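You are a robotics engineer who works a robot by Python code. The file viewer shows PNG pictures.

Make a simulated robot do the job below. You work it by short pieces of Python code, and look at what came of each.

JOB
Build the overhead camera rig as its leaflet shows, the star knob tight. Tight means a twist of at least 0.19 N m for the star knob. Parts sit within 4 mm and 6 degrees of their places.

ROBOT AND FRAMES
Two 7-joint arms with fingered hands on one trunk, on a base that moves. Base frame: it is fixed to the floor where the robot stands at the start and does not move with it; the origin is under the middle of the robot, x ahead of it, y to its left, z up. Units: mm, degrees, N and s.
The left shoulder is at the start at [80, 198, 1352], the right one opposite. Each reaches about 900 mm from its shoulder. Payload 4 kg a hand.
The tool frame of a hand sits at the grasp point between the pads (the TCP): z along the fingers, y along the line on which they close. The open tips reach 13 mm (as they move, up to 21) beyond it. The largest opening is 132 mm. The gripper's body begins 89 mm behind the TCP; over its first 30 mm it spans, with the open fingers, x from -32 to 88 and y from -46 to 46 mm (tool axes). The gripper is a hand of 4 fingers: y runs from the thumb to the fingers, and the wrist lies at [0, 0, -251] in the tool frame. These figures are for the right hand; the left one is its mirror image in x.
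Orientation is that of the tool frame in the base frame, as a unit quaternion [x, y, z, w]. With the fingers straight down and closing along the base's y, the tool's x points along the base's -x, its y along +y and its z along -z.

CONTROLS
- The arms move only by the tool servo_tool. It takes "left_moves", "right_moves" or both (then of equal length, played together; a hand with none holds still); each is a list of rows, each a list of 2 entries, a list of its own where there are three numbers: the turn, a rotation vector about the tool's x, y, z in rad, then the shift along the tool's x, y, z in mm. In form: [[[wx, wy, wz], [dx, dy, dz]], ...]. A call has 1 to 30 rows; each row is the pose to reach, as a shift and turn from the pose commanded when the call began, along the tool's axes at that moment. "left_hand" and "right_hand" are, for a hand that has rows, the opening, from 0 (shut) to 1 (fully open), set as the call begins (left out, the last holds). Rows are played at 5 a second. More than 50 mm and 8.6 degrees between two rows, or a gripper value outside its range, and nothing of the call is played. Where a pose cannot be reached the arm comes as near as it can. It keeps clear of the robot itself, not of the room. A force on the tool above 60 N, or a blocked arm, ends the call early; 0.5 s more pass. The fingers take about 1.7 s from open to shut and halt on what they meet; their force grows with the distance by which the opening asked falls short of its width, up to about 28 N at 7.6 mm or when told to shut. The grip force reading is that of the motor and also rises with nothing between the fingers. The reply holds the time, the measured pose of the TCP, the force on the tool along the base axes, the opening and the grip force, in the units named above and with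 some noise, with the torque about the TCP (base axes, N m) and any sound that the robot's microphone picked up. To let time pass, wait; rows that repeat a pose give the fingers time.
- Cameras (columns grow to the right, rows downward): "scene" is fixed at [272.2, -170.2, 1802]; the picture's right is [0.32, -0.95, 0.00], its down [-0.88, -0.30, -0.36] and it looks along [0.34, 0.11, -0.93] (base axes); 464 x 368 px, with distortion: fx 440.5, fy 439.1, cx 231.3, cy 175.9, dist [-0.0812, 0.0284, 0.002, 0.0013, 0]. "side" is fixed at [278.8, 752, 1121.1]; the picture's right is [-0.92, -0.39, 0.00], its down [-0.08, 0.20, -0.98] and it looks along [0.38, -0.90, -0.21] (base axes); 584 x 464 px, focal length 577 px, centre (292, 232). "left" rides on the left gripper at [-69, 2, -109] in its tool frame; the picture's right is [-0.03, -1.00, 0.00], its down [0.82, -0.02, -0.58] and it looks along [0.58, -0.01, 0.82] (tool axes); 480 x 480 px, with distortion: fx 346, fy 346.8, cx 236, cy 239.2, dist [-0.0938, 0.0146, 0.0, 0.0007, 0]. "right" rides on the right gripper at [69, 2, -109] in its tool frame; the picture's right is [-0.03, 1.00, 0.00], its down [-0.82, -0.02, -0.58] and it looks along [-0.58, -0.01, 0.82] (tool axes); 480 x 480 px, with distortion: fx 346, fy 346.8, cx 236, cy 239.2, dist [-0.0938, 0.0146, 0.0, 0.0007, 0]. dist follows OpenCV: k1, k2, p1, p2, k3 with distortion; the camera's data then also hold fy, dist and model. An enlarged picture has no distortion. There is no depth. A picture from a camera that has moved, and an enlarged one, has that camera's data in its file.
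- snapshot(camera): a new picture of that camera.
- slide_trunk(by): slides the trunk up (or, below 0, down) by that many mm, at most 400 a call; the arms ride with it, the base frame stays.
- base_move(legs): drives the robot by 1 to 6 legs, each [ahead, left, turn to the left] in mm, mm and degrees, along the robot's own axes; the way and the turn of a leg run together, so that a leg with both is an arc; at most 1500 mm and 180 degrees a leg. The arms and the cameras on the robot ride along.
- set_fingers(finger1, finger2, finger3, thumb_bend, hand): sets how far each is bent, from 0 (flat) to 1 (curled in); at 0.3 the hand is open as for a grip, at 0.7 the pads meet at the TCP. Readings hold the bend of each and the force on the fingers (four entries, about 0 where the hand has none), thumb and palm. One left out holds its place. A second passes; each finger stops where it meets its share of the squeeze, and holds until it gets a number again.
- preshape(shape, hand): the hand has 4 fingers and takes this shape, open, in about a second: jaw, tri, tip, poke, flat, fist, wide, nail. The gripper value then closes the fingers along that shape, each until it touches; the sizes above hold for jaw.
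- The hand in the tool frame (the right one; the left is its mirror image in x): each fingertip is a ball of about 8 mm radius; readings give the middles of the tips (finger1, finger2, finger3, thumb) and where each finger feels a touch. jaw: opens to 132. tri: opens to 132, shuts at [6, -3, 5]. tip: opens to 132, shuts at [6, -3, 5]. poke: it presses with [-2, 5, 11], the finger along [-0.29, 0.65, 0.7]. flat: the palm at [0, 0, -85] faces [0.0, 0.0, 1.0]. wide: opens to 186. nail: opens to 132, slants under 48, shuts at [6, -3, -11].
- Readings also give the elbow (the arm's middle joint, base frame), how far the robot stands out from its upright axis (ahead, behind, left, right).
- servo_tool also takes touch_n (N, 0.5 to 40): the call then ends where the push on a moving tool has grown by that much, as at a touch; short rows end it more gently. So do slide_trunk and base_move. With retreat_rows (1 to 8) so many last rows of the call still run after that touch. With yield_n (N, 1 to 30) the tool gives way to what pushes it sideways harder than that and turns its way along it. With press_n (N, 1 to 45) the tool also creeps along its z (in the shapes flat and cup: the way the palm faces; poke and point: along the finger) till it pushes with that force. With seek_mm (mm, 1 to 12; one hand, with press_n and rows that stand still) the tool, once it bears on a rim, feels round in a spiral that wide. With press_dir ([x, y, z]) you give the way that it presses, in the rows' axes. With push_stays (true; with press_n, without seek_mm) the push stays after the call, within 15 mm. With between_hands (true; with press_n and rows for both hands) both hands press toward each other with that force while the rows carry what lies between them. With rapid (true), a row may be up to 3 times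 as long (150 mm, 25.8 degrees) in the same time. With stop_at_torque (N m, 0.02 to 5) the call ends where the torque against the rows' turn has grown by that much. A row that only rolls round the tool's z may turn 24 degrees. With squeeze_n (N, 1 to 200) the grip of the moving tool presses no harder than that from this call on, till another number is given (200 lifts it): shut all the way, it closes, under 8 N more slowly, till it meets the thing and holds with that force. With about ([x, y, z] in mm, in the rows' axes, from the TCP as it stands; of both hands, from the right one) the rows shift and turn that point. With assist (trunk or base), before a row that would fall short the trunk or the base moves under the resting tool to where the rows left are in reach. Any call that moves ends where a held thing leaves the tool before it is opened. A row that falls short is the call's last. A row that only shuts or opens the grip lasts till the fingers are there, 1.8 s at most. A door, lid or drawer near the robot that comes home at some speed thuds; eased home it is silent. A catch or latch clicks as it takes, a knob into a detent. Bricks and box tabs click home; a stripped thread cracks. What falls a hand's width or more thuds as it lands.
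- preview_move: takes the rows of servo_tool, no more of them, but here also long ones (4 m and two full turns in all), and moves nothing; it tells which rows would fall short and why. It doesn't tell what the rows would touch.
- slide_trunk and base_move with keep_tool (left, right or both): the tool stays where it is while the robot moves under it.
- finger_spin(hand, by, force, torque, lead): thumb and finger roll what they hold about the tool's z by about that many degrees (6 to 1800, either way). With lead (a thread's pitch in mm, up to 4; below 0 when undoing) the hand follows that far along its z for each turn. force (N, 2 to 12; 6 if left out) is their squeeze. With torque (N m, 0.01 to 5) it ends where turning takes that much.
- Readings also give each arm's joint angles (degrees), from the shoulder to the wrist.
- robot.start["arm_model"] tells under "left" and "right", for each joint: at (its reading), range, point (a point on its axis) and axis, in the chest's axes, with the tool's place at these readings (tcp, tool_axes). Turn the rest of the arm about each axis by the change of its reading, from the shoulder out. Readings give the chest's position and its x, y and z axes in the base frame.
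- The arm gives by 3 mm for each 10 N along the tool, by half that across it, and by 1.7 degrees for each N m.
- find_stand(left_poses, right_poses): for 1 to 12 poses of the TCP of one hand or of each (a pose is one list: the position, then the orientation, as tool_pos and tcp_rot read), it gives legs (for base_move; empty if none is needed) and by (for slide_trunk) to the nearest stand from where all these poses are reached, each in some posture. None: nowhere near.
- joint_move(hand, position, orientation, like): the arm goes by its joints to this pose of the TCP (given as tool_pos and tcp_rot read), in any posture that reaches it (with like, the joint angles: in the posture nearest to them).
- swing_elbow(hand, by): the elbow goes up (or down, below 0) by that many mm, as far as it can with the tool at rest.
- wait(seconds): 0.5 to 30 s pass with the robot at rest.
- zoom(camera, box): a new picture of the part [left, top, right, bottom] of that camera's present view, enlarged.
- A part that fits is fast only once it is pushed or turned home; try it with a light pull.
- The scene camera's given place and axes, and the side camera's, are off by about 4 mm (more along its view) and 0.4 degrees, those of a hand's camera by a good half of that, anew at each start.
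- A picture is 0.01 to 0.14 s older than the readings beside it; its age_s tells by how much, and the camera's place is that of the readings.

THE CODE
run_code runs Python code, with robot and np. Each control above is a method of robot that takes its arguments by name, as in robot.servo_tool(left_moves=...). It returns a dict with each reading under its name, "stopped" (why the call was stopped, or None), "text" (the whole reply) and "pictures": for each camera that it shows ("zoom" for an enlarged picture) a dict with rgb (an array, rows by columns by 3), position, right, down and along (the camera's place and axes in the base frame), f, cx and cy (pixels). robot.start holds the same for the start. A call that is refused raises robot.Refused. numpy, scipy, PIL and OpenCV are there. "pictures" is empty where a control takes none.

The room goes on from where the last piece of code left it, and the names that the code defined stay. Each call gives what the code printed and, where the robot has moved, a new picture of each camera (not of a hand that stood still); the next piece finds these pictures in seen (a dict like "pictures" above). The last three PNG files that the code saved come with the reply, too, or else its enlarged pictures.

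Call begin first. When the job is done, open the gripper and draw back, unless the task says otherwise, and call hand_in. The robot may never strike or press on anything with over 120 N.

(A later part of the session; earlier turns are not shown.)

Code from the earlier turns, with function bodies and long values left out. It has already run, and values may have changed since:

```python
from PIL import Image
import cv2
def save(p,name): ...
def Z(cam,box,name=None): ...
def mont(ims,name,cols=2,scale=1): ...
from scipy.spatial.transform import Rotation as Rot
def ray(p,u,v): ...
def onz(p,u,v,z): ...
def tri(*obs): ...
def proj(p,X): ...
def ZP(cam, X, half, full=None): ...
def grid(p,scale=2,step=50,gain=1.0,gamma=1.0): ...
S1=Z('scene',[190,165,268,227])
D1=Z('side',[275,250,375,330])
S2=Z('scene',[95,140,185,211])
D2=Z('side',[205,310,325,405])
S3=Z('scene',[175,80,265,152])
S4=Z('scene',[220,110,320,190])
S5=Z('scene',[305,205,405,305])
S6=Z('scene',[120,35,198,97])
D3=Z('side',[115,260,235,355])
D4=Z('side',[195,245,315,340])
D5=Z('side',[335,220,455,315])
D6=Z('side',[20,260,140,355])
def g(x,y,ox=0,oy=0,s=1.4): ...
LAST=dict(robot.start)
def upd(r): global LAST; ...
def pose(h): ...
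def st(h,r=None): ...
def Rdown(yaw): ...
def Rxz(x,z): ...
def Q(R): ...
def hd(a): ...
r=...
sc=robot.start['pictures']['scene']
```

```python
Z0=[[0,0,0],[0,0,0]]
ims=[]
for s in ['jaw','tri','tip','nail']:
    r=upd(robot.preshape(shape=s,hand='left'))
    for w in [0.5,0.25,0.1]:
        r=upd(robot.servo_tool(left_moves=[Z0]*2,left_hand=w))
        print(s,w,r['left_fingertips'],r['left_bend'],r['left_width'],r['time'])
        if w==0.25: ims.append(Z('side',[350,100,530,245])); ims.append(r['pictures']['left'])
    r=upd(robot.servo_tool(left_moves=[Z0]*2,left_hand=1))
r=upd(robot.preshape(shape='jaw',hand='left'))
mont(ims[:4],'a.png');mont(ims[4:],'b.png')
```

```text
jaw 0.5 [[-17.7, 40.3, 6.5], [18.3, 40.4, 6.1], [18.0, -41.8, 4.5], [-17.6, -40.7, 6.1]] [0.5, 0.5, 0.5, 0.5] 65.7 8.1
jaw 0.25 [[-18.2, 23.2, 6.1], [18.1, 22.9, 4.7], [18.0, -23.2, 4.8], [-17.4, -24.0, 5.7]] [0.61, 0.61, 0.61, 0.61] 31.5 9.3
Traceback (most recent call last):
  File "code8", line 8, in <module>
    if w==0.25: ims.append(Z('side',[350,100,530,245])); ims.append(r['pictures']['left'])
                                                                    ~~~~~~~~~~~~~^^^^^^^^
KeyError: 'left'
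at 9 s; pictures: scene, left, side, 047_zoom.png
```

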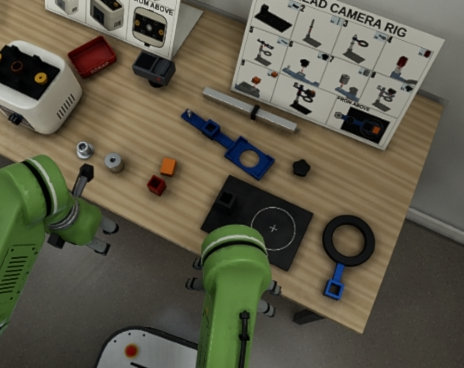

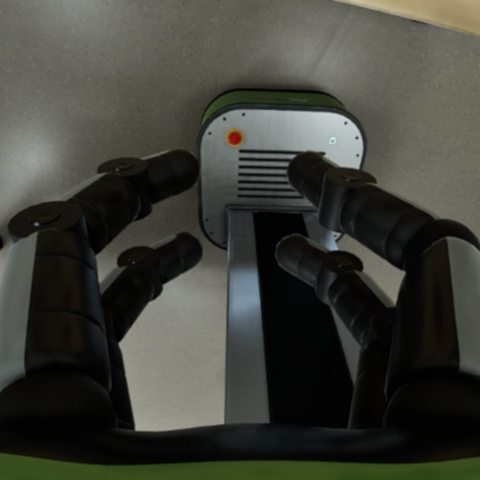

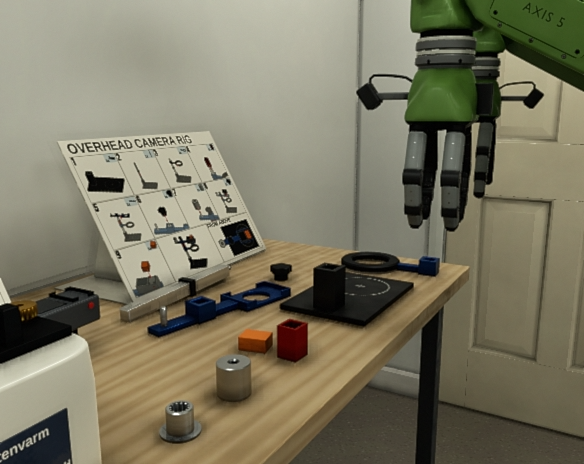

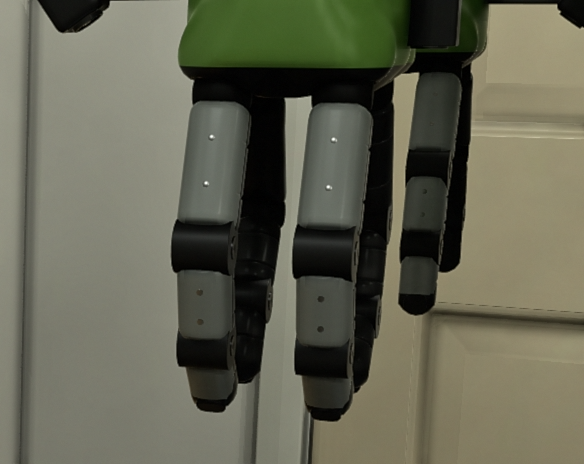

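```python
def snap(c): return robot.snapshot(camera=c)['pictures'][c]
ims=[]
for s in ['tri','tip','nail']:
    r=upd(robot.preshape(shape=s,hand='left'))
    for w in [0.5,0.35,0.22,0.1]:
        r=upd(robot.servo_tool(left_moves=[Z0]*2,left_hand=w))
        print(s,w,r['left_fingertips'],r['left_bend'],r['left_width'],r['time'])
        if w==0.22: ims.append(Z('side',[350,100,530,245])); ims.append(grid(snap('left'),1,gamma=.6))
    r=upd(robot.servo_tool(left_moves=[Z0]*2,left_hand=1))
r=upd(robot.preshape(shape='jaw',hand='left'))
mont(ims,'a.png')
```

```text
tri 0.5 [[-18.5, 40.6, 4.6], [17.0, 41.8, 5.1], [18.4, -39.8, 4.8], [-17.5, -40.9, 5.6]] [0.5, 0.5, 0.5, 0.5] 66.1 12.4
tri 0.35 [[-17.7, 30.7, 4.7], [17.5, 31.1, 5.2], [18.6, -30.8, 5.1], [-18.0, -32.4, 5.1]] [0.56, 0.56, 0.56, 0.56] 47.3 13.6
tri 0.22 [[-18.0, 22.6, 4.8], [18.3, 21.5, 4.8], [17.6, -22.4, 5.3], [-17.9, -22.7, 4.7]] [0.62, 0.62, 0.62, 0.6] 29.8 14.9
tri 0.1 [[-18.0, 14.3, 5.0], [18.2, 14.4, 5.3], [17.4, -14.4, 4.8], [-18.6, -13.9, 5.2]] [0.67, 0.67, 0.66, 0.66] 13.3 16.1
tip 0.5 [[-18.0, 40.7, 4.8], [17.8, 40.7, 4.9], [18.6, -41.6, 4.6], [-17.6, -40.7, 5.2]] [0.5, 0.5, 0.5, 0.5] 65.9 21.2
tip 0.35 [[-17.9, 29.9, 5.6], [17.5, 29.9, 5.8], [18.2, -30.0, 5.0], [-17.9, -31.2, 4.6]] [0.56, 0.56, 0.56, 0.55] 46.4 22.4
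tip 0.22 [[-18.1, 21.5, 4.7], [17.9, 21.8, 5.2], [18.2, -22.3, 5.5], [-17.9, -21.5, 4.4]] [0.62, 0.62, 0.62, 0.61] 28.8 23.6
tip 0.1 [[-18.0, 15.2, 5.6], [18.1, 14.2, 5.2], [17.9, -14.1, 4.9], [-18.7, -14.9, 5.4]] [0.66, 0.66, 0.66, 0.66] 13.0 25.1
nail 0.5 [[-17.8, 37.8, 1.1], [18.5, 37.5, 0.4], [18.6, -38.4, 0.9], [-18.0, -39.8, 1.6]] [0.52, 0.52, 0.52, 0.44] 66.3 29.9
nail 0.35 [[-18.1, 31.2, -11.2], [18.6, 31.2, -11.5], [18.0, -29.6, -10.8], [-18.1, -31.7, -9.7]] [0.6, 0.6, 0.6, 0.43] 46.9 31.4
nail 0.22 [[-18.2, 20.8, -11.3], [16.6, 21.5, -10.5], [18.5, -21.8, -10.9], [-17.4, -23.0, -11.3]] [0.67, 0.67, 0.67, 0.5] 28.6 32.6
nail 0.1 [[-18.0, 13.0, -10.8], [18.1, 12.9, -11.1], [17.5, -13.7, -11.8], [-17.7, -14.6, -10.7]] [0.72, 0.72, 0.72, 0.56] 12.8 33.9
at 37 s; pictures: scene, left, side, a.png
```

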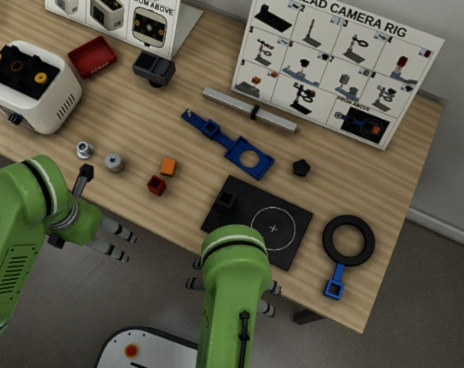

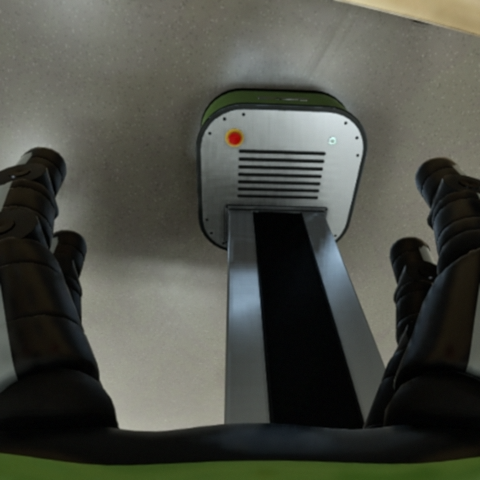

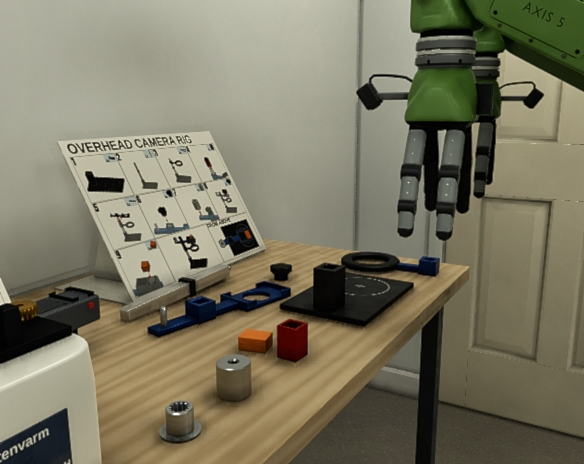

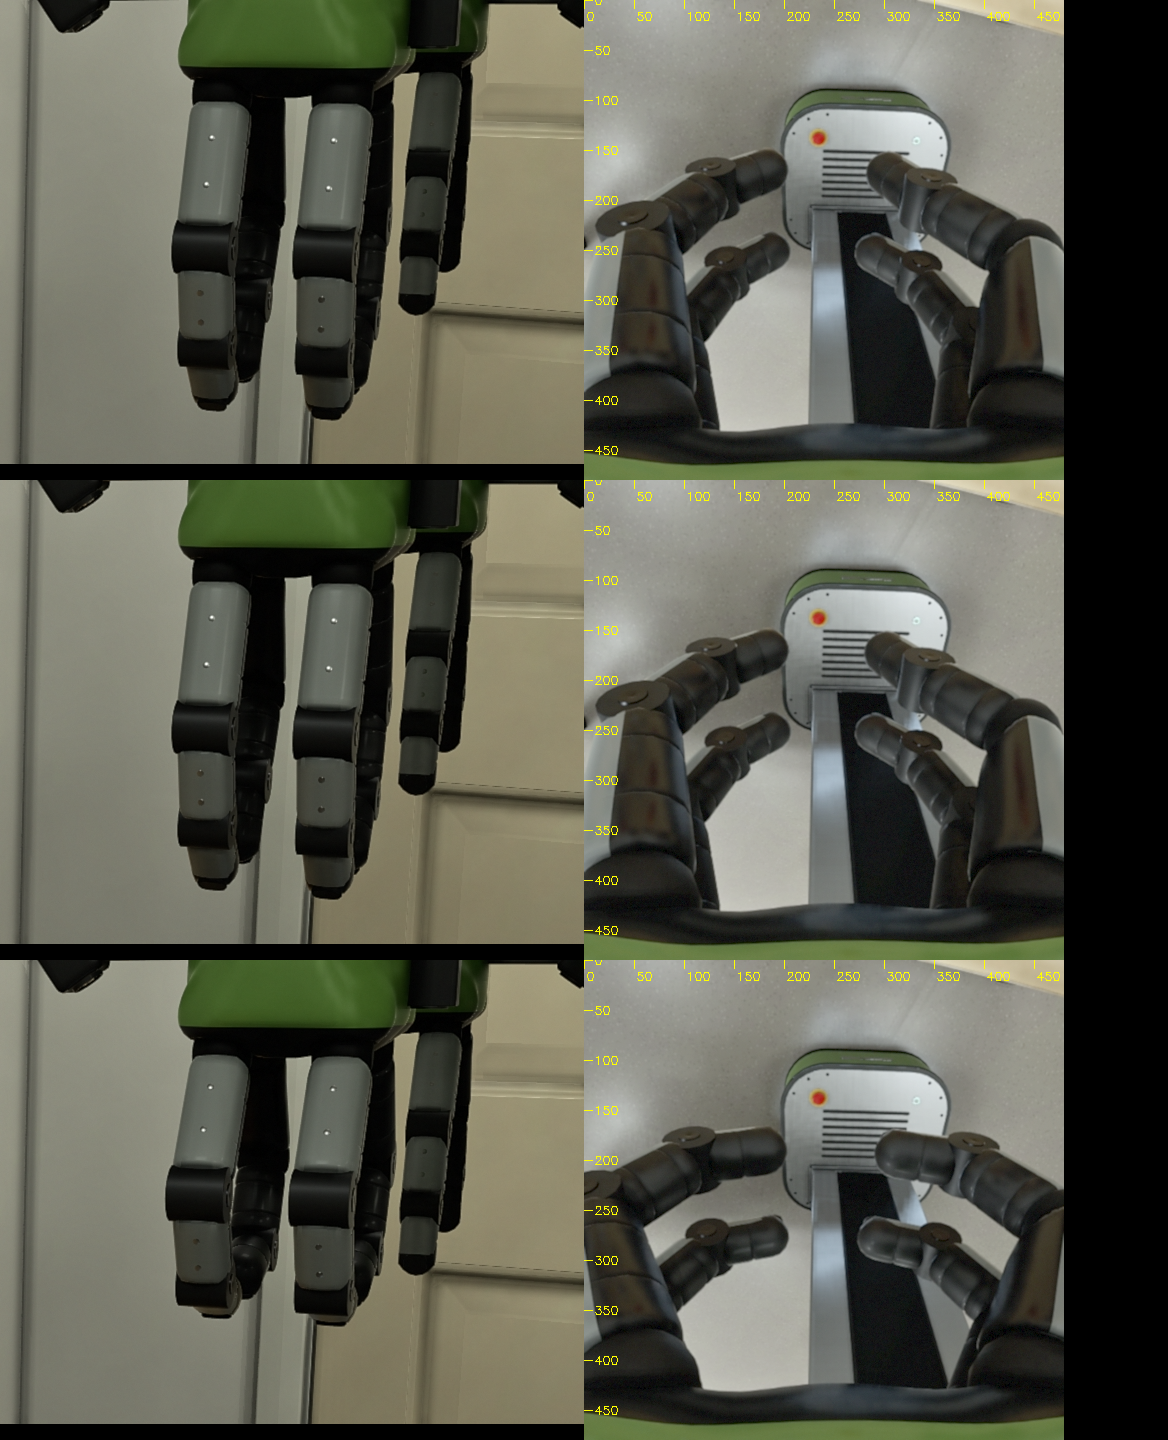

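```python
from scipy.optimize import least_squares
AM=robot.start['arm_model']
def fk(h,q,chest=None,yaw=0,pts=False):
    m=AM[h];R=np.eye(3);t=np.zeros(3);P=[]
    for i in range(7):
        p=np.array(m['point'][i]);a=np.array(m['axis'][i]);P.append(R@p+t)
        Ri=Rot.from_rotvec(a/np.linalg.norm(a)*np.radians(q[i]-m['at'][i])).as_matrix()
        t=t+R@(p-Ri@p);R=R@Ri
    tcp=R@np.array(m['tcp'])+t;T=R@np.array(m['tool_axes']).T
    if chest is None: chest=np.array(LAST['chest position']);C=np.array(LAST['chest axes']).T
    else: C=Rot.from_euler('z',yaw,degrees=True).as_matrix();chest=np.array(chest,float)
    if pts: return np.array([C@p+chest for p in P+[tcp]])
    return C@tcp+chest,C@T
def ik(h,p,R,q0=None,chest=None,yaw=0,margin=2):
    rg=np.array(AM[h]['range']);lo=rg[:,0]+margin;hi=rg[:,1]-margin
    q0=np.clip(np.array(LAST[h+'_joint angles'] if q0 is None else q0,float),lo+.01,hi-.01)
    def f(q):
        a,B=fk(h,q,chest,yaw);return np.r_[a-p,200*Rot.from_matrix(B@R.T).as_rotvec(),0.01*(q-q0)]
    s=least_squares(f,q0,bounds=(lo,hi),max_nfev=80)
    return s.x,np.linalg.norm(s.fun[:6])
def ikall(h,p,R,chest=None,yaw=0,n=12):
    rg=np.array(AM[h]['range']);rs=np.random.RandomState(0);out=[]
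    for k in range(n):
        q0=np.r_[rs.uniform(-40,40),rs.uniform(-40,60),rs.uniform(10,80),rs.uniform(20,100),rs.uniform(-150,150,3)]
        q,e=ik(h,p,R,q0,chest,yaw)
        if e<2: out.append(q)
    return out
print(fk('right',LAST['right_joint angles']))
print(fk('right',[0]*7,pts=True), fk('right',[0]*7)[1])
pA=np.array([815,-20,818.]);RA=Rdown(-97.5)
pB=np.array([558,-61,930.])
for nm,z in [('+x',hd(-7.5)),('+y',hd(82.5)),('-y',hd(-97.5))]:
    RB=Rxz([0,0,1],z)
    for h in ['right','left']:
        try: print(nm,h,robot.find_stand(**{h+'_poses':[pB.tolist()+Q(RB),(pB+[0,0,90]).tolist()+Q(RB)]})['text'])
        except Exception as e: print(e)
print(robot.find_stand(right_poses=[pA.tolist()+Q(RA)])['text'])
```

```text
(array([ 357.45, -148.15, 1010.06]), array([[-1., -0., -0.],
       [-0.,  1.,  0.],
       [ 0.,  0., -1.]]))
[[  79.29 -197.3  1451.83]
 [  79.3  -197.3  1351.73]
 [  79.29 -197.27 1183.82]
 [ 115.35 -197.27 1015.8 ]
 [  79.36 -197.26  918.15]
 [  79.38 -197.25  710.74]
 [  79.37 -197.24  640.74]
 [  79.42 -197.28  459.44]] [[-0.  1.  0.]
 [ 1.  0. -0.]
 [-0.  0. -1.]]
+x right legs: []
by: 0.0
+x left legs: [[75.0, 0.0, 0.0]]
by: 0.0
+y right legs: []
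by: -200.0
+y left legs: [[75.0, -225.0, 0.0]]
by: -200.0
-y right legs: [[75.0, 225.0, 0.0]]
by: -200.0
-y left legs: [[75.0, 0.0, 0.0]]
by: -200.0
legs: [[300.0, 0.0, 0.0]]
by: -100.0
at 37 s; pictures: scene, side
```

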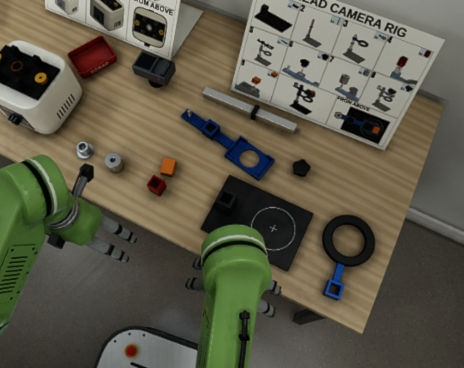

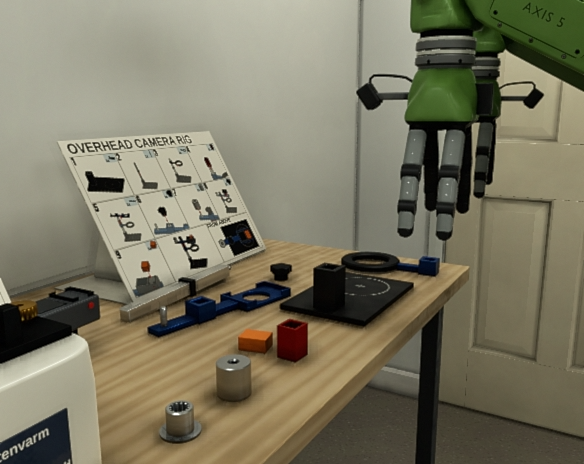

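```python
def rows_to(h,p,R=None,step=25,astep=7,via=None):
    p0,R0=pose(h);R=R0 if R is None else R;p=p0 if p is None else np.array(p,float)
    d=R0.T@(p-p0);w=Rot.from_matrix(R0.T@R).as_rotvec()
    n=int(max(1,np.ceil(np.linalg.norm(d)/step),np.ceil(np.degrees(np.linalg.norm(w))/astep)))
    return [[(w*k/n).tolist(),(d*k/n).tolist()] for k in range(1,n+1)]
def servo(h,rows,hand=None,**kw):
    a={h+'_moves':rows}
    if hand is not None: a[h+'_hand']=hand
    return upd(robot.servo_tool(**a,**kw))
def go(h,p,R=None,step=25,astep=7,hand=None,show=True,check=True,**kw):
    p0,R0=pose(h);R=R0 if R is None else R;p=p0 if p is None else np.array(p,float)
    if check:
        rows=rows_to(h,p,R,step,astep)
        if len(rows)>30: rows=rows[len(rows)%2-1+0 if False else 0::int(np.ceil(len(rows)/29))]+[rows[-1]]
        t=robot.preview_move(**{h+'_moves':rows})
        global PV; PV=t
        if not pv_ok(t): print('PREVIEW:',t['text']); raise RuntimeError('would fall short')
    while True:
        rows=rows_to(h,p,R,step,astep);more=len(rows)>30
        r=servo(h,rows[:30],hand,**kw)
        if r['stopped'] or not more: break
    if show or r['stopped']: st(h,r)
    e=np.linalg.norm(pose(h)[0]-p)
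    if e>3 and not r['stopped']: print('  !! off by',e)
    return r
def rel(h,d,**kw): return go(h,pose(h)[0]+np.array(d,float),None,**kw)
def grip(h,w,n=2,**kw): return servo(h,[Z0]*n,w,**kw)
t=robot.preview_move(left_moves=rows_to('left',[380,260,1060],Rdown(100)));print(t)
t=robot.preview_move(left_moves=rows_to('left',[380,260,1060],Rdown(-100)));print(t)
t=robot.preview_move(right_moves=rows_to('right',[420,-150,1010],Rdown(-97.5)));print(t)
```

```text
{'stopped': None, 'text': 'left hand would fall short: row 2, 3, 4, 5, 6, 7, 8, 9, 10, 11, 12 (row 2: joint 3, 6 at its end (1 is at the shoulder); short by 13.0 mm and 7.0 degrees; no clear posture reaches the last pose from here; it does with the base -141.0 mm ahead and 141.0 to the left; it does with the tool turned by [12.0, -9.0, 0.0] degrees about the base axes; with assist the robot looks for a place from which the rows are in reach)\nleft fingertips at the last pose, as now bent (base frame): [[455.0, 255.0, 1055.0], [449.0, 290.0, 1055.0], [303.0, 264.0, 1055.0], [310.0, 229.0, 1055.0]]', 'left hand would fall short': 'row 2, 3, 4, 5, 6, 7, 8, 9, 10, 11, 12 (row 2: joint 3, 6 at its end (1 is at the shoulder); short by 13.0 mm and 7.0 degrees; no clear posture reaches the last pose from here; it does with the base -141.0 mm ahead and 141.0 to the left; it does with the tool turned by [12.0, -9.0, 0.0] degrees about the base axes; with assist the robot looks for a place from which the rows are in reach)', 'left fingertips at the last pose, as now bent (base frame)': [[455.0, 255.0, 1055.0], [449.0, 290.0, 1055.0], [303.0, 264.0, 1055.0], [310.0, 229.0, 1055.0]], 'pictures': {}}
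{'stopped': None, 'text': 'left hand would fall short: row 2, 3, 4, 5, 6, 7, 8, 9, 10, 11, 12 (row 2: joint 3, 6 at its end (1 is at the shoulder); short by 13.0 mm and 7.0 degrees; no clear posture reaches the last pose from here; it does with the base -141.0 mm ahead and 141.0 to the left; it does with the tool turned by [9.0, -12.0, 0.0] degrees about the base axes; with assist the robot looks for a place from which the rows are in reach)\nleft fingertips at the last pose, as now bent (base frame): [[310.0, 290.0, 1055.0], [303.0, 255.0, 1055.0], [449.0, 229.0, 1055.0], [455.0, 265.0, 1055.0]]', 'left hand would fall short': 'row 2, 3, 4, 5, 6, 7, 8, 9, 10, 11, 12 (row 2: joint 3, 6 at its end (1 is at the shoulder); short by 13.0 mm and 7.0 degrees; no clear posture reaches the last pose from here; it does with the base -141.0 mm ahead and 141.0 to the left; it does with the tool turned by [9.0, -12.0, 0.0] degrees about the base axes; with assist the robot looks for a place from which the rows are in reach)', 'left fingertips at the last pose, as now bent (base frame)': [[310.0, 290.0, 1055.0], [303.0, 255.0, 1055.0], [449.0, 229.0, 1055.0], [455.0, 265.0, 1055.0]], 'pictures': {}}
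{'stopped': None, 'text': 'every row is in reach\nright fingertips at the last pose, as now bent (base frame): [[343.0, -158.0, 1006.0], [348.0, -123.0, 1006.0], [495.0, -142.0, 1006.0], [490.0, -178.0, 1006.0]]', 'every row is in reach': '', 'right fingertips at the last pose, as now bent (base frame)': [[343.0, -158.0, 1006.0], [348.0, -123.0, 1006.0], [495.0, -142.0, 1006.0], [490.0, -178.0, 1006.0]], 'pictures': {}}
at 37 s; pictures: scene, side
```

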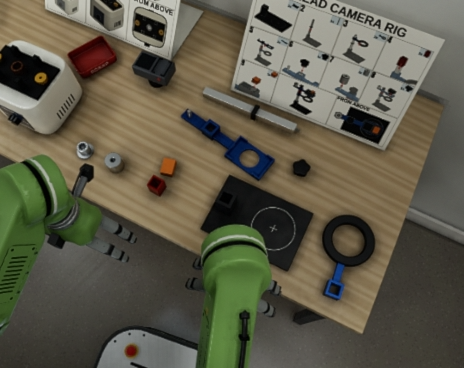

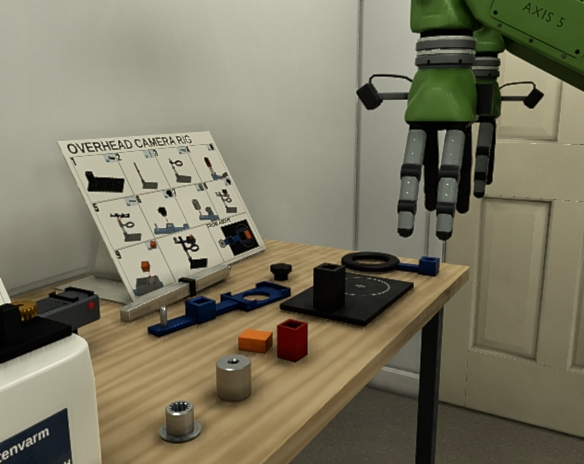

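```python
def pv_ok(t): return 'every row is in reach' in t['text']
print('rows: TCP z minus chest z; cols: radial distance from shoulder axis')
rr=list(range(200,660,30));print('     ',' '.join('%4d'%r for r in rr))
for dz in range(-150,-700,-30):
    s=''
    for r_ in rr:
        q,e=ik('right',np.array([79+r_,-197.3,dz]),Rdown(180),q0=[0,0,50,60,100,120,20],chest=[0,0,0],margin=1)
        s+=(' %4d'%q[5] if e<1.5 else '    .')
    print('%5d'%dz+s)
```

```text
rows: TCP z minus chest z; cols: radial distance from shoulder axis
       200  230  260  290  320  350  380  410  440  470  500  530  560  590  620  650
 -150    .    .    .    .    .    .    .    .    .    .    .    .  162  160  153    .
 -180    .    .    .    .    .    .    .    .    .    .    .  162  162  159  150    .
 -210    .    .    .    .    .    .    .    .    .    .  162  162  160  156  146    .
 -240    .    .    .    .    .    .    .    .    .  162  162  161  158  153  142    .
 -270    .    .    .    .    .    .    .    .    .  162  161  159  155  148  137    .
 -300    .    .    .    .    .    .    .    .  162  160  159  156  151  143  132    .
 -330    .    .    .    .    .    .  161  161  160  158  155  151  145  137  126    .
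 -360    .  161  161  161  161  160  159  158  156  154  151  146  139  131  120    .
 -390  158  158  159  158  158  157  156  154  152  149  145  139  133  125  113    .
 -420  153  154  154  154  153  152  151  149  146  142  138  133  126  118  104    .
 -450  145  147  147  148  147  146  144  142  139  135  131  126  119  111    .    .
 -480  136  138  139  139  139  138  136  134  131  128  124  119  112  103    .    .
 -510  127  129  131  131  131  130  129  127  124  121  117  112  105   92    .    .
 -540  119  121  122  123  123  122  121  119  117  114  110  104   96    .    .    .
 -570  111  113  115  116  116  115  114  112  110  106  102   96   84    .    .    .
 -600  104  106  108  108  108  108  107  105  102   99   94   86    .    .    .    .
 -630   98   99  101  101  101  101  100   98   95   91   85    .    .    .    .    .
 -660   91   93   94   94   94   94   92   90   87   82   70    .    .    .    .    .
 -690   85   86   87   87   87   86   85   82   78   69    .    .    .    .    .    .
at 37 s; pictures: none, as the robot has not moved
```

```python
go('left',[375,135,1000],Rdown(-82),hand=0.3)
grip('left',0.3)
P=Z('side',[340,90,540,250]);p,R=pose('left')
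im=grid(P,1.6,gamma=.7)
for y in range(-80,81,20):
    for z in range(-100,21,20):
        u,v=proj(P,p+R@np.array([18,y,z]));cv2.circle(im,(int(u*1.6),int(v*1.6)),2,(255,0,0) if y*z else (0,255,255),-1)
Image.fromarray(im).save('a.png');print(LAST['left_fingertips'])
```

```text
left t 40.2 stop: None | pos [373.9 134.8 998.8] x [0.14, -0.99, 0.004] z [-0.004, -0.005, -1.0] 
   F [0.2, 0.2, 0.0] M [-0.02, 0.01, -0.03] w 40.9 gf 0.0 ff [0.0, 0.0, 0.0, 0.1, 0.0, 0.0] q [-12.0, -48.0, 90.4, 75.8, 105.0, 165.0, -55.0]
[[-17.5, 27.7, 4.7], [18.0, 28.1, 5.3], [18.0, -28.2, 5.6], [-17.4, -28.3, 4.9]]
at 41 s; pictures: scene, left, side, a.png
```

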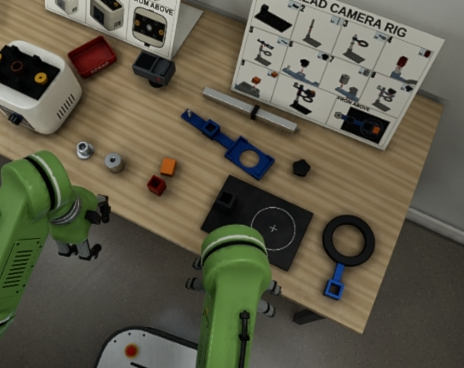

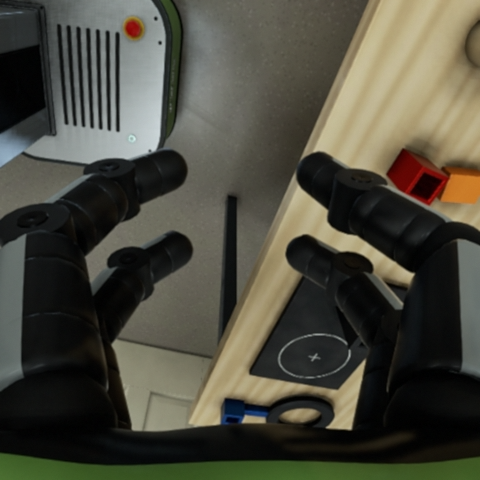

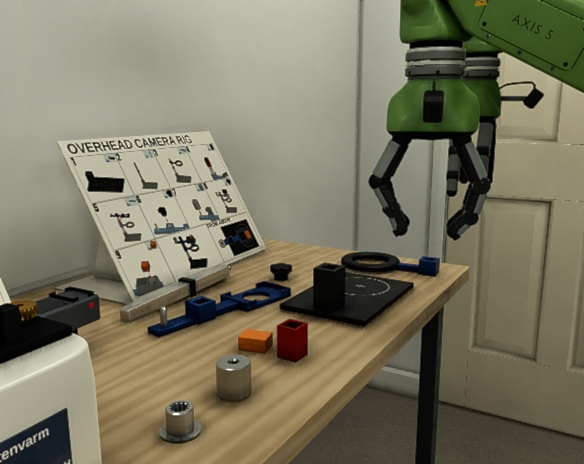

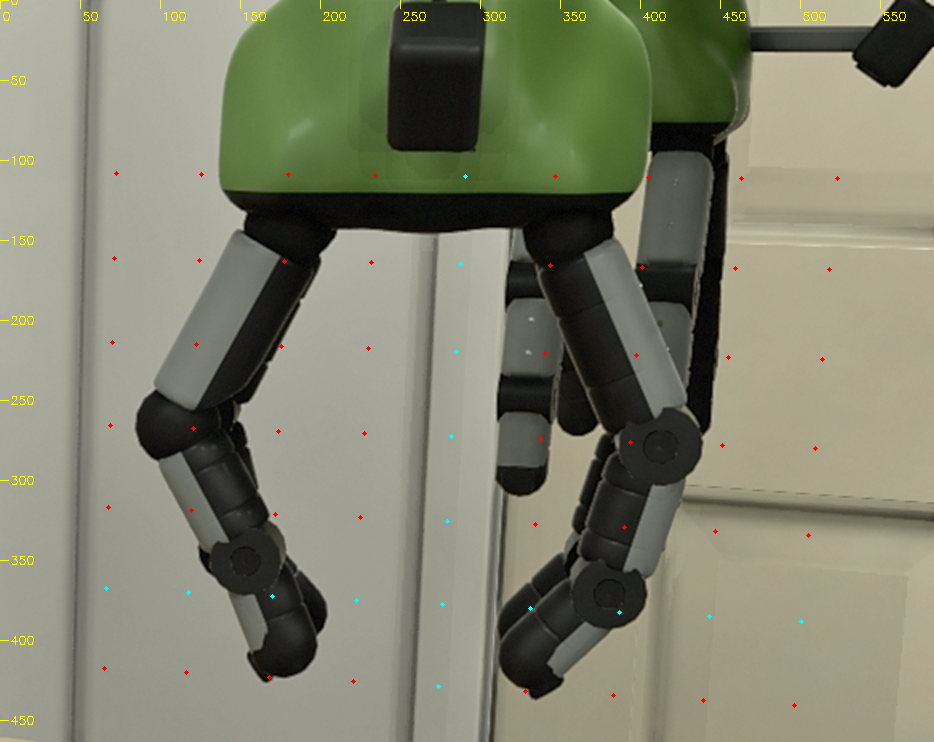

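```python
go('left',[385,200,985],Rdown(0),hand=0.5)
go('right',[420,-150,1000],Rdown(-97.5),hand=0.3)
r=upd(robot.slide_trunk(by=40));print(r['stopped'],r['chest position'])
r=upd(robot.base_move(legs=[[200,60,0]]));print(r['text'])
```

```text
left t 43.5 stop: None | pos [384.2 199.2 987.1] x [1.0, 0.01, -0.002] z [-0.002, -0.0, -1.0] 
   F [-1.1, -0.9, 0.6] M [0.02, 0.01, -0.03] w 65.7 gf 0.0 ff [0.0, 0.0, 0.1, 0.0, 0.1, 0.0] q [0.5, -44.0, 83.8, 78.4, 104.7, 165.0, 14.7]
right t 47.1 stop: None | pos [ 419.4 -149.1  999.9] x [-0.128, -0.992, -0.002] z [0.002, 0.001, -1.0] 
   F [0.7, -0.2, -1.3] M [-0.01, 0.01, 0.0] w 39.1 gf 0.1 ff [0.0, 0.0, 0.0, 0.0, 0.0, 0.1] q [-7.9, -39.7, 95.1, 61.2, 111.4, 157.9, -53.2]
None [1.8, -0.4, 1381.0]
time: 50.5
left_tool_pos: [588.8, 260.0, 1024.9]
left_tcp_rot: [1.0, 0.001, 0.001, -0.002]
left_force: [0.6, -0.5, -0.9]
left_moment: [-0.01, 0.02, 0.0]
left_width: 65.7
left_finger_force: 0.1
left_shape: jaw
left_bend: [0.5, 0.5, 0.5, 0.5]
left_finger forces: [0.1, 0.1, 0.0, 0.0, 0.1, 0.0]
left_fingertips: [[-17.8, 41.2, 5.0], [18.1, 40.7, 4.7], [17.0, -41.4, 4.5], [-17.2, -41.0, 5.3]]
left_joint angles: [0.4, -46.5, 88.7, 76.1, 105.1, 164.5, 15.0]
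left_elbow: [298.0, 256.8, 1163.3]
right_tool_pos: [621.7, -91.3, 1040.5]
right_tcp_rot: [-0.659, 0.752, 0.0, 0.0]
right_force: [-0.4, 0.5, 0.2]
right_moment: [0.03, 0.05, 0.0]
right_width: 39.1
right_finger_force: 0.0
right_shape: jaw
right_bend: [0.58, 0.58, 0.58, 0.58]
right_finger forces: [0.0, 0.0, 0.0, 0.0, 0.0, 0.0]
right_fingertips: [[17.8, 27.5, 4.5], [-17.4, 26.7, 4.6], [-17.8, -27.1, 4.9], [17.8, -28.3, 5.4]]
right_joint angles: [-7.9, -39.6, 95.5, 60.9, 110.7, 158.7, -54.0]
right_elbow: [332.7, -131.7, 1187.0]
trunk travel left (down, up): [-790.0, 50.0]
robot x, y, heading: [201.5, 61.7, -0.1]
stands out: [489.0, 275.0, 275.0, 275.0]
chest position: [205.2, 60.6, 1380.5]
chest axes: [[1.0, -0.0013, -0.0029], [0.0013, 1.0, -0.0006], [0.0029, 0.0006, 1.0]]
at 51 s; pictures: scene, right, left, side
```

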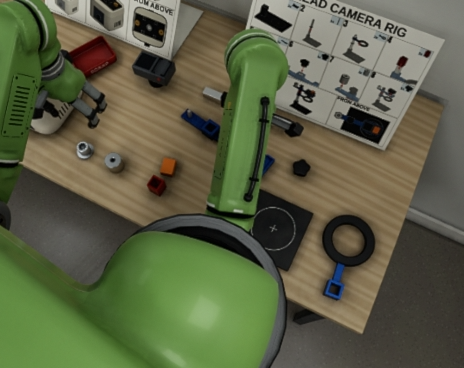

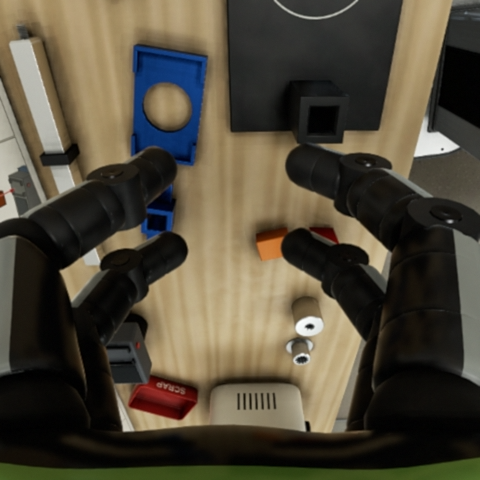

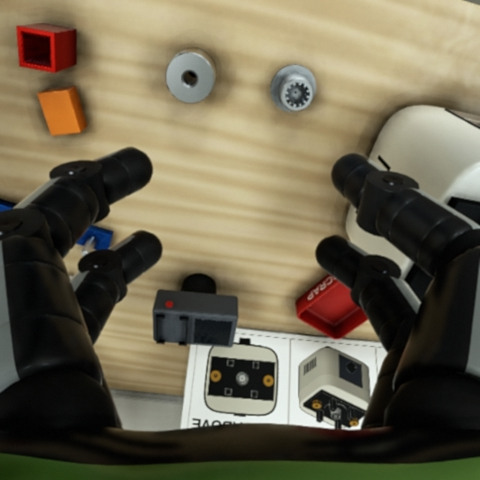

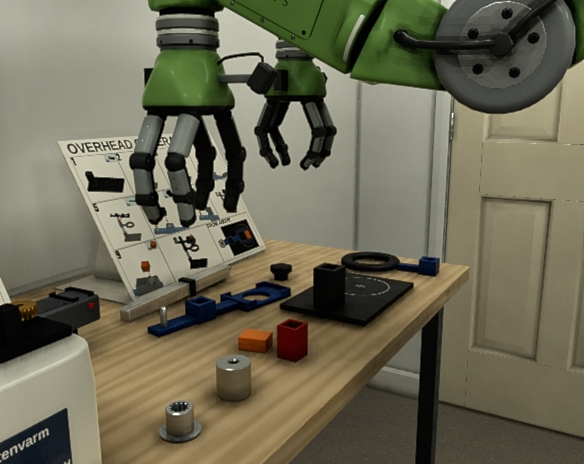

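```python
H1=snap('right')
go('right',[770,-20,960],Rdown(-97.4))
go('right',[812,-10,900],Rdown(-97.4))
H2=snap('right')
def draw(p,segs,scale=1.6,col=(255,0,0),im=None,gamma=.8,pts=None):
    if im is None: im=grid(p,scale,gamma=gamma)
    for s in segs:
        s=np.array(s,float);L=np.vstack([np.linspace(s[i],s[i+1],8) for i in range(len(s)-1)])
        uv=(proj(p,L)+.5)*scale-.5
        if np.abs(uv).max()<1e4: cv2.polylines(im,[np.round(uv*16).astype(np.int32)],False,col,1,cv2.LINE_AA,4)
    for X in (pts if pts is not None else []):
        u,v=(proj(p,X)+.5)*scale-.5;cv2.drawMarker(im,(int(round(u)),int(round(v))),col,cv2.MARKER_CROSS,9,1)
    return im
def box(c,R,sz):
    c=np.array(c,float);h=np.array(sz)/2
    k=lambda a,b,d:c+R@(h*[a,b,d])
    loop=[(1,1),(1,-1),(-1,-1),(-1,1),(1,1)]
    return [[k(a,b,d) for a,b in loop] for d in(1,-1)]+[[k(a,b,1),k(a,b,-1)] for a,b in loop[:4]]
def Rz(a): return Rot.from_euler('z',a,degrees=True).as_matrix()
Rp=Rxz([0.992,-0.129,0],[-0.129,-0.992,0.03]);pb=np.array([831,92.7,814.])
segs=box(pb+Rp[:,2]*125,Rp,[20,20,250])+box(pb+Rp[:,2]*143,Rp,[29,29,10])
Image.fromarray(draw(H2,segs,2)).save('a.png')
```

```text
right t 52.7 stop: None | pos [770.  -19.6 961.3] x [-0.131, -0.991, -0.0] z [0.0, 0.0, -1.0] 
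   F [0.8, -0.1, 0.3] M [0.02, 0.01, 0.02] w 39.1 gf 0.1 ff [0.0, 0.0, 0.0, 0.0, 0.0, 0.0] q [-13.8, 10.8, 50.5, 44.1, 130.9, 133.1, -27.8]
right t 53.7 stop: None | pos [809.6 -10.1 897.4] x [-0.133, -0.991, 0.0] z [-0.003, 0.0, -1.0] 
   F [-0.1, 0.9, 0.3] M [-0.01, 0.03, 0.03] w 39.1 gf 0.1 ff [0.1, 0.0, 0.0, 0.0, 0.1, 0.0] q [-13.7, 27.0, 29.6, 36.8, 142.3, 114.3, -16.6]
  !! off by 3.5397740040855727
at 54 s; pictures: scene, right, side, a.png
```

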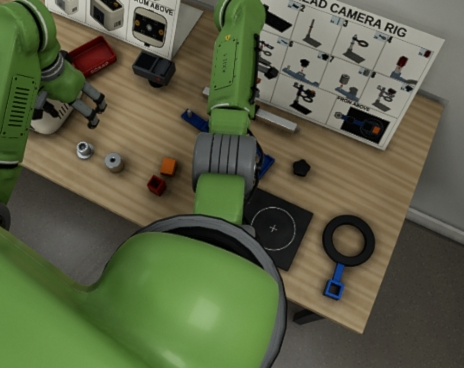

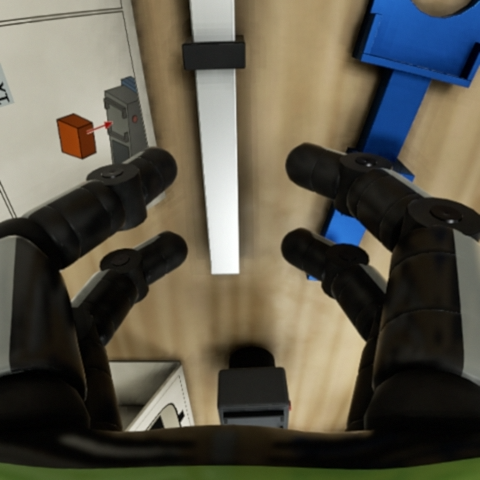

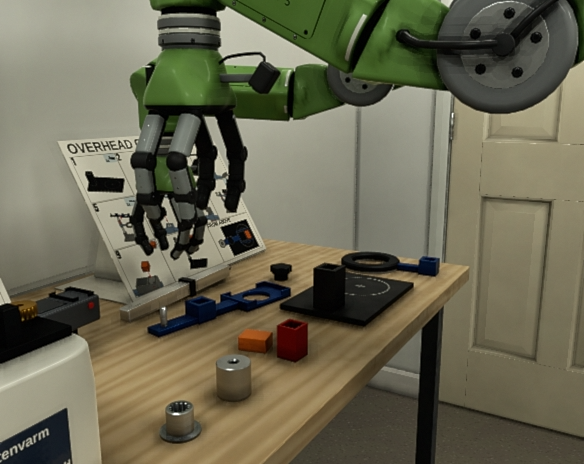

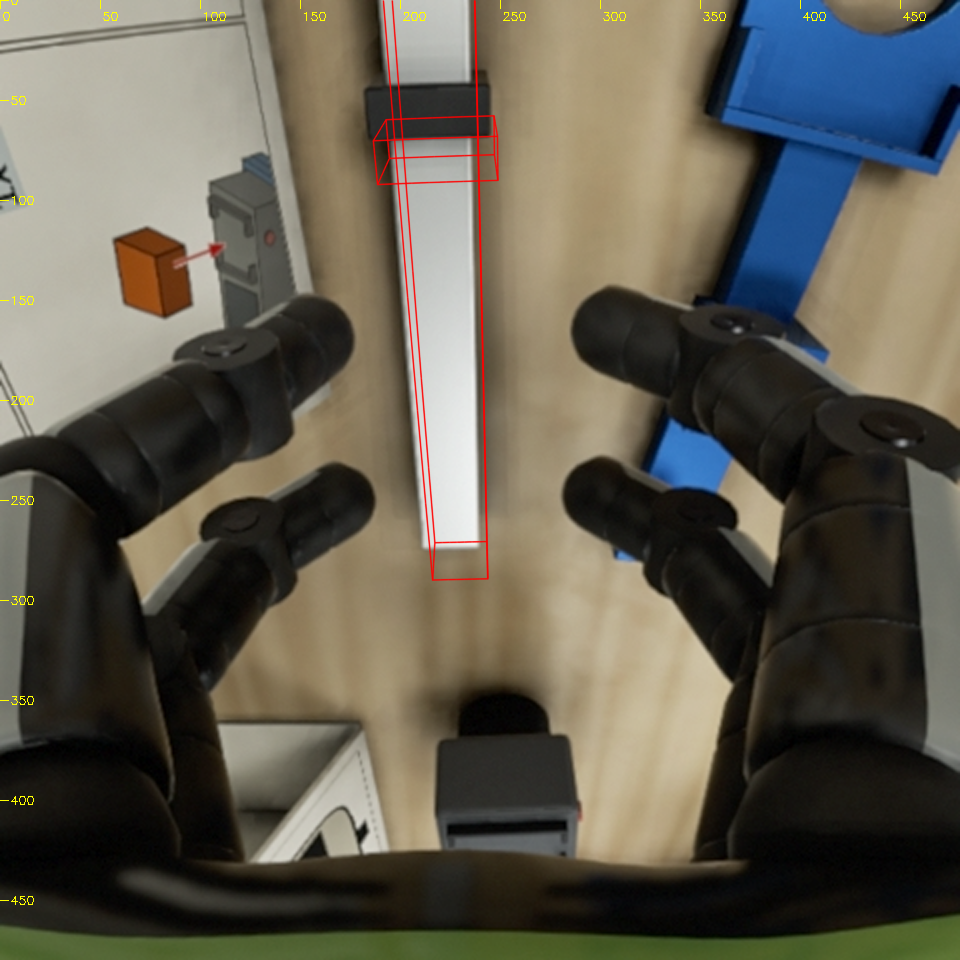

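```python
def hires(cam,n=2):
    full=snap(cam);H,W=full['rgb'].shape[:2];f=full['f']*n*0.97
    cx=full['cx']*n;cy=full['cy']*n;Wv,Hv=W*n,H*n
    out=np.zeros((Hv,Wv,3),np.uint8);have=np.zeros((Hv,Wv),bool)
    for i in range(n):
        for j in range(n):
            m=0.06/n
            x0=int(max(0,(i/n-m))*W);x1=int(min(1,((i+1)/n+m))*W);y0=int(max(0,(j/n-m))*H);y1=int(min(1,((j+1)/n+m))*H)
            t=Z(cam,[x0,y0,x1,y1]);s=t['f']/f
            M=np.array([[s,0,t['cx']-s*cx],[0,s,t['cy']-s*cy]])
            w=cv2.warpAffine(t['rgb'],M,(Wv,Hv),flags=cv2.INTER_CUBIC|cv2.WARP_INVERSE_MAP,borderMode=cv2.BORDER_REPLICATE)
            k=cv2.warpAffine(np.ones(t['rgb'].shape[:2],np.uint8),M,(Wv,Hv),flags=cv2.INTER_NEAREST|cv2.WARP_INVERSE_MAP)>0
            out[k&~have]=w[k&~have];have|=k
    return dict(rgb=out,position=np.array(t['position']),right=np.array(t['right']),down=np.array(t['down']),along=np.array(t['along']),f=f,cx=cx,cy=cy,cam=cam)
def settle(t=0.5): return upd(robot.wait(seconds=t))
VIEWS=[]
def addview(cam,n=2):
    v=hires(cam,n)
    if cam in('left','right'): v['tool']=pose(cam)
    VIEWS.append(v);return v
go('right',[770,-20,960],Rdown(-97.4),hand=1.0);settle();addview('right')
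go('right',[690,-100,1000],Rdown(180),show=False);settle();addview('right')
go('right',[680,-250,1000],Rdown(170),show=False);settle();addview('right')
go('right',[600,-170,990],Rdown(100),show=False);settle();addview('right')
st('right')
print({k:v for k,v in snap('right').items() if k!='rgb'})
mont([v['rgb'] for v in VIEWS],'a.png',scale=0.6)
```

```text
right t 55.0 stop: None | pos [771.1 -20.5 960.2] x [-0.124, -0.992, -0.002] z [0.004, 0.001, -1.0] 
   F [0.2, 1.0, 0.0] M [-0.03, -0.01, 0.02] w 130.9 gf 0.1 ff [0.0, 0.1, 0.0, 0.0, 0.0, 0.0] q [-13.6, 11.2, 49.4, 45.1, 131.1, 133.0, -28.3]
right t 64.7 stop: None | pos [ 599.2 -169.6  991.1] x [-0.173, 0.985, -0.004] z [-0.004, -0.005, -1.0] 
   F [-0.4, 0.1, -0.5] M [0.02, 0.01, -0.02] w 132.0 gf 0.1 ff [0.0, 0.0, 0.0, 0.1, 0.1, 0.0] q [5.5, -29.7, 59.7, 87.7, 106.4, 163.0, 91.0]
{'position': array([ 589.6, -102.6, 1099.3]), 'right': array([ 0.99,  0.15, -0.  ]), 'down': array([ 0.12, -0.8 ,  0.58]), 'along': array([ 0.08, -0.58, -0.81]), 'f': 346.0, 'cx': 236.0, 'cy': 239.2, 'fy': 346.8, 'dist': array([-0.09,  0.01,  0.  ,  0.  ,  0.  ]), 'model': 'radial', 'age_s': 0.033}
at 65 s; pictures: scene, right, side, a.png
```

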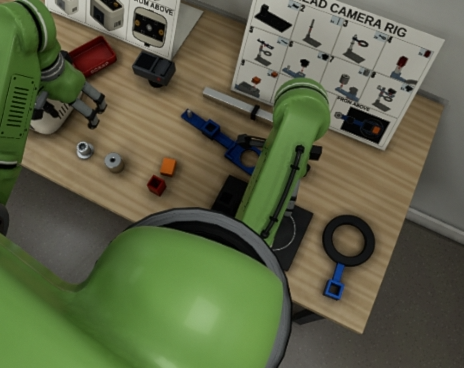

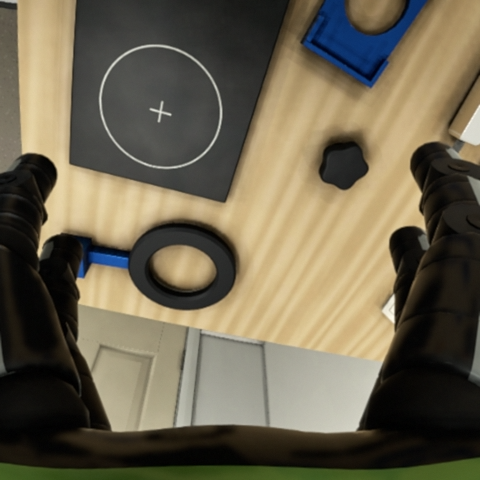

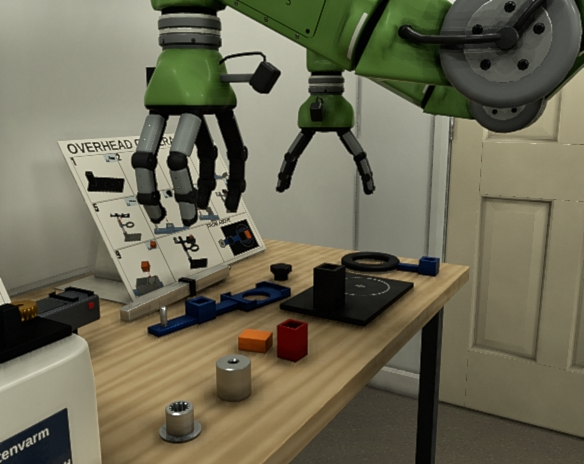

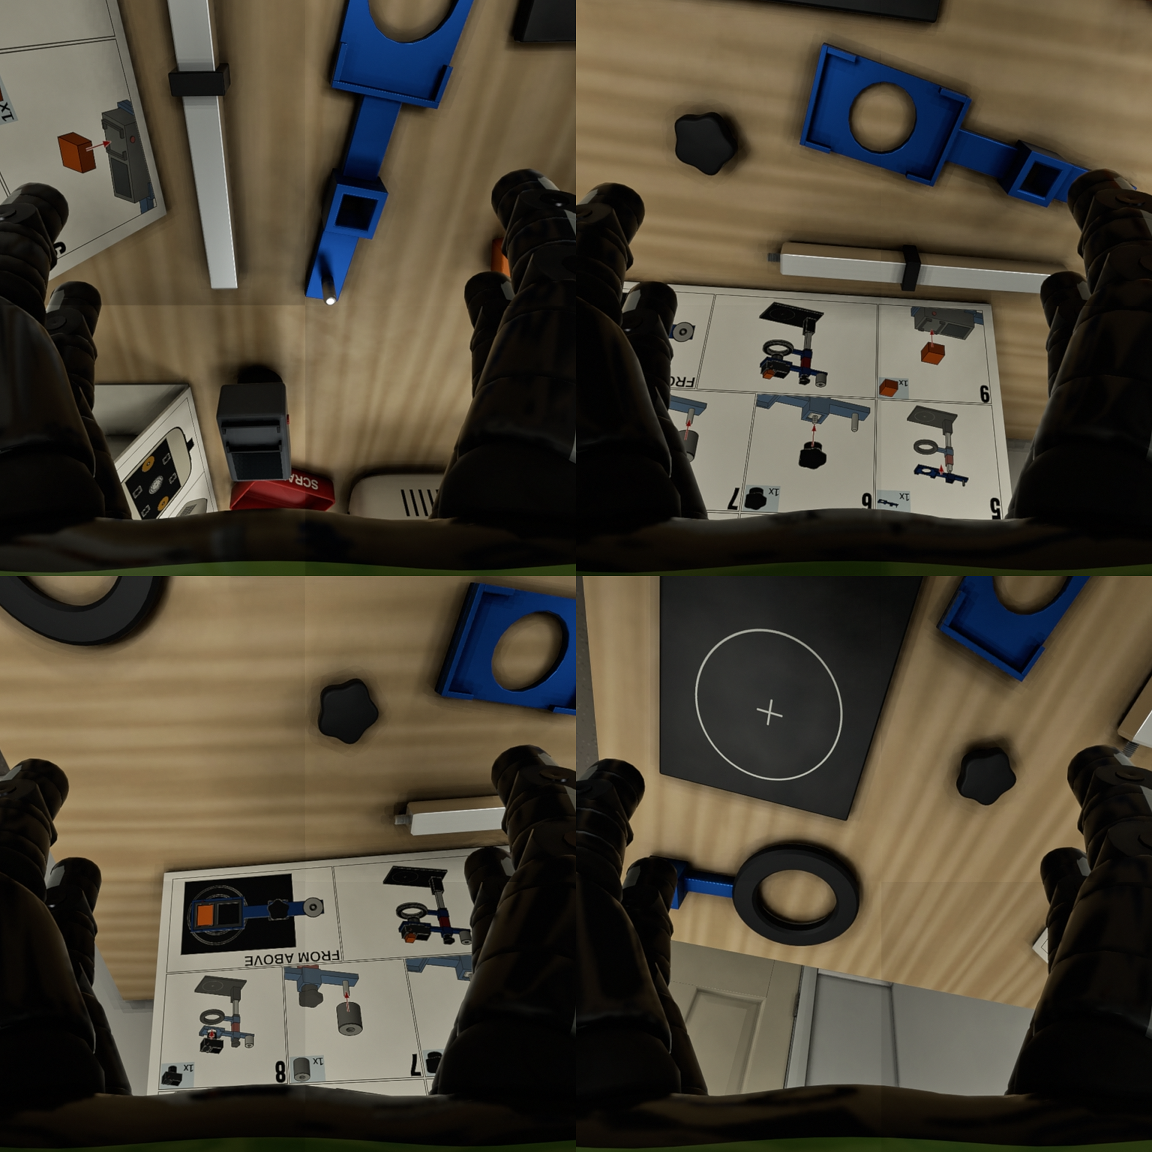

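```python
def hires(cam,n=2):
    full=snap(cam);H,W=full['rgb'].shape[:2];f=full['f']*n*0.97
    cx=full['cx']*n;cy=full['cy']*n;Wv,Hv=W*n,H*n
    out=np.zeros((Hv,Wv,3),np.uint8);have=np.zeros((Hv,Wv),bool);ts=[full]
    for i in range(n):
        for j in range(n):
            m=0.06/n
            x0=int(max(0,(i/n-m))*W);x1=int(min(1,((i+1)/n+m))*W);y0=int(max(0,(j/n-m))*H);y1=int(min(1,((j+1)/n+m))*H)
            t=Z(cam,[x0,y0,x1,y1]);s=t['f']/f;ts.append(t)
            M=np.array([[s,0,t['cx']-s*cx],[0,s,t['cy']-s*cy]])
            w=cv2.warpAffine(t['rgb'],M,(Wv,Hv),flags=cv2.INTER_CUBIC|cv2.WARP_INVERSE_MAP,borderMode=cv2.BORDER_REPLICATE)
            k=cv2.warpAffine(np.ones(t['rgb'].shape[:2],np.uint8),M,(Wv,Hv),flags=cv2.INTER_NEAREST|cv2.WARP_INVERSE_MAP)>0
            out[k&~have]=w[k&~have];have|=k
    d={k:np.mean([t[k] for t in ts],0) for k in('position','right','down','along')}
    return dict(rgb=out,f=f,cx=cx,cy=cy,cam=cam,spread=np.std([t['position'] for t in ts],0),**d)
go('right',[520,-130,985],Rdown(175),show=False);settle();addview('right')
go('right',[570,-250,985],Rdown(-100),show=False);settle();addview('right')
go('right',[640,-60,985],Rdown(-130),show=False);settle();addview('right')
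go('right',[560,-380,1010],Rdown(180),show=False);settle();addview('right')
go('left',[700,40,1000],Rdown(0),hand=1.0,show=False);settle();addview('left')
go('left',[620,0,1000],Rdown(-85),show=False);settle();addview('left')
go('left',[680,-60,1000],Rdown(-30),show=False);settle();addview('left')
go('left',[620,70,1000],Rdown(60),show=False);settle();addview('left')
go('left',[560,-80,1000],Rdown(0),show=False);settle();addview('left')
go('left',[520,240,1020],Rdown(0),hand=0.5,show=False);settle()
st('left');st('right');print(VIEWS[-1]['spread'])
mont([v['rgb'] for v in VIEWS[4:]],'a.png',cols=3,scale=0.45)
```

```text
PREVIEW: right hand would fall short: row 4, 5, 6, 7, 8, 9, 10, 11, 12, 13 (row 4: the arm would meet the robot's body; short by 4.0 mm and 3.0 degrees; another posture of the arm reaches the last pose; with assist the robot looks for a place from which the rows are in reach)
right fingertips at the last pose, as now bent (base frame): [[493.0, -256.0, 979.0], [500.0, -220.0, 979.0], [645.0, -246.0, 979.0], [639.0, -282.0, 980.0]]
Traceback (most recent call last):
  File "code17", line 17, in <module>
    go('right',[570,-250,985],Rdown(-100),show=False);settle();addview('right')
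    ~~^^^^^^^^^^^^^^^^^^^^^^^^^^^^^^^^^^^^^^^^^^^^^^^
  File "code11", line 17, in go
    if not pv_ok(t): print('PREVIEW:',t['text']); raise RuntimeError('would fall short')
                                                  ^^^^^^^^^^^^^^^^^^^^^^^^^^^^^^^^^^^^^^
RuntimeError: would fall short
at 68 s; pictures: scene, right, side, 145_zoom.png, 146_zoom.png, 147_zoom.png
```

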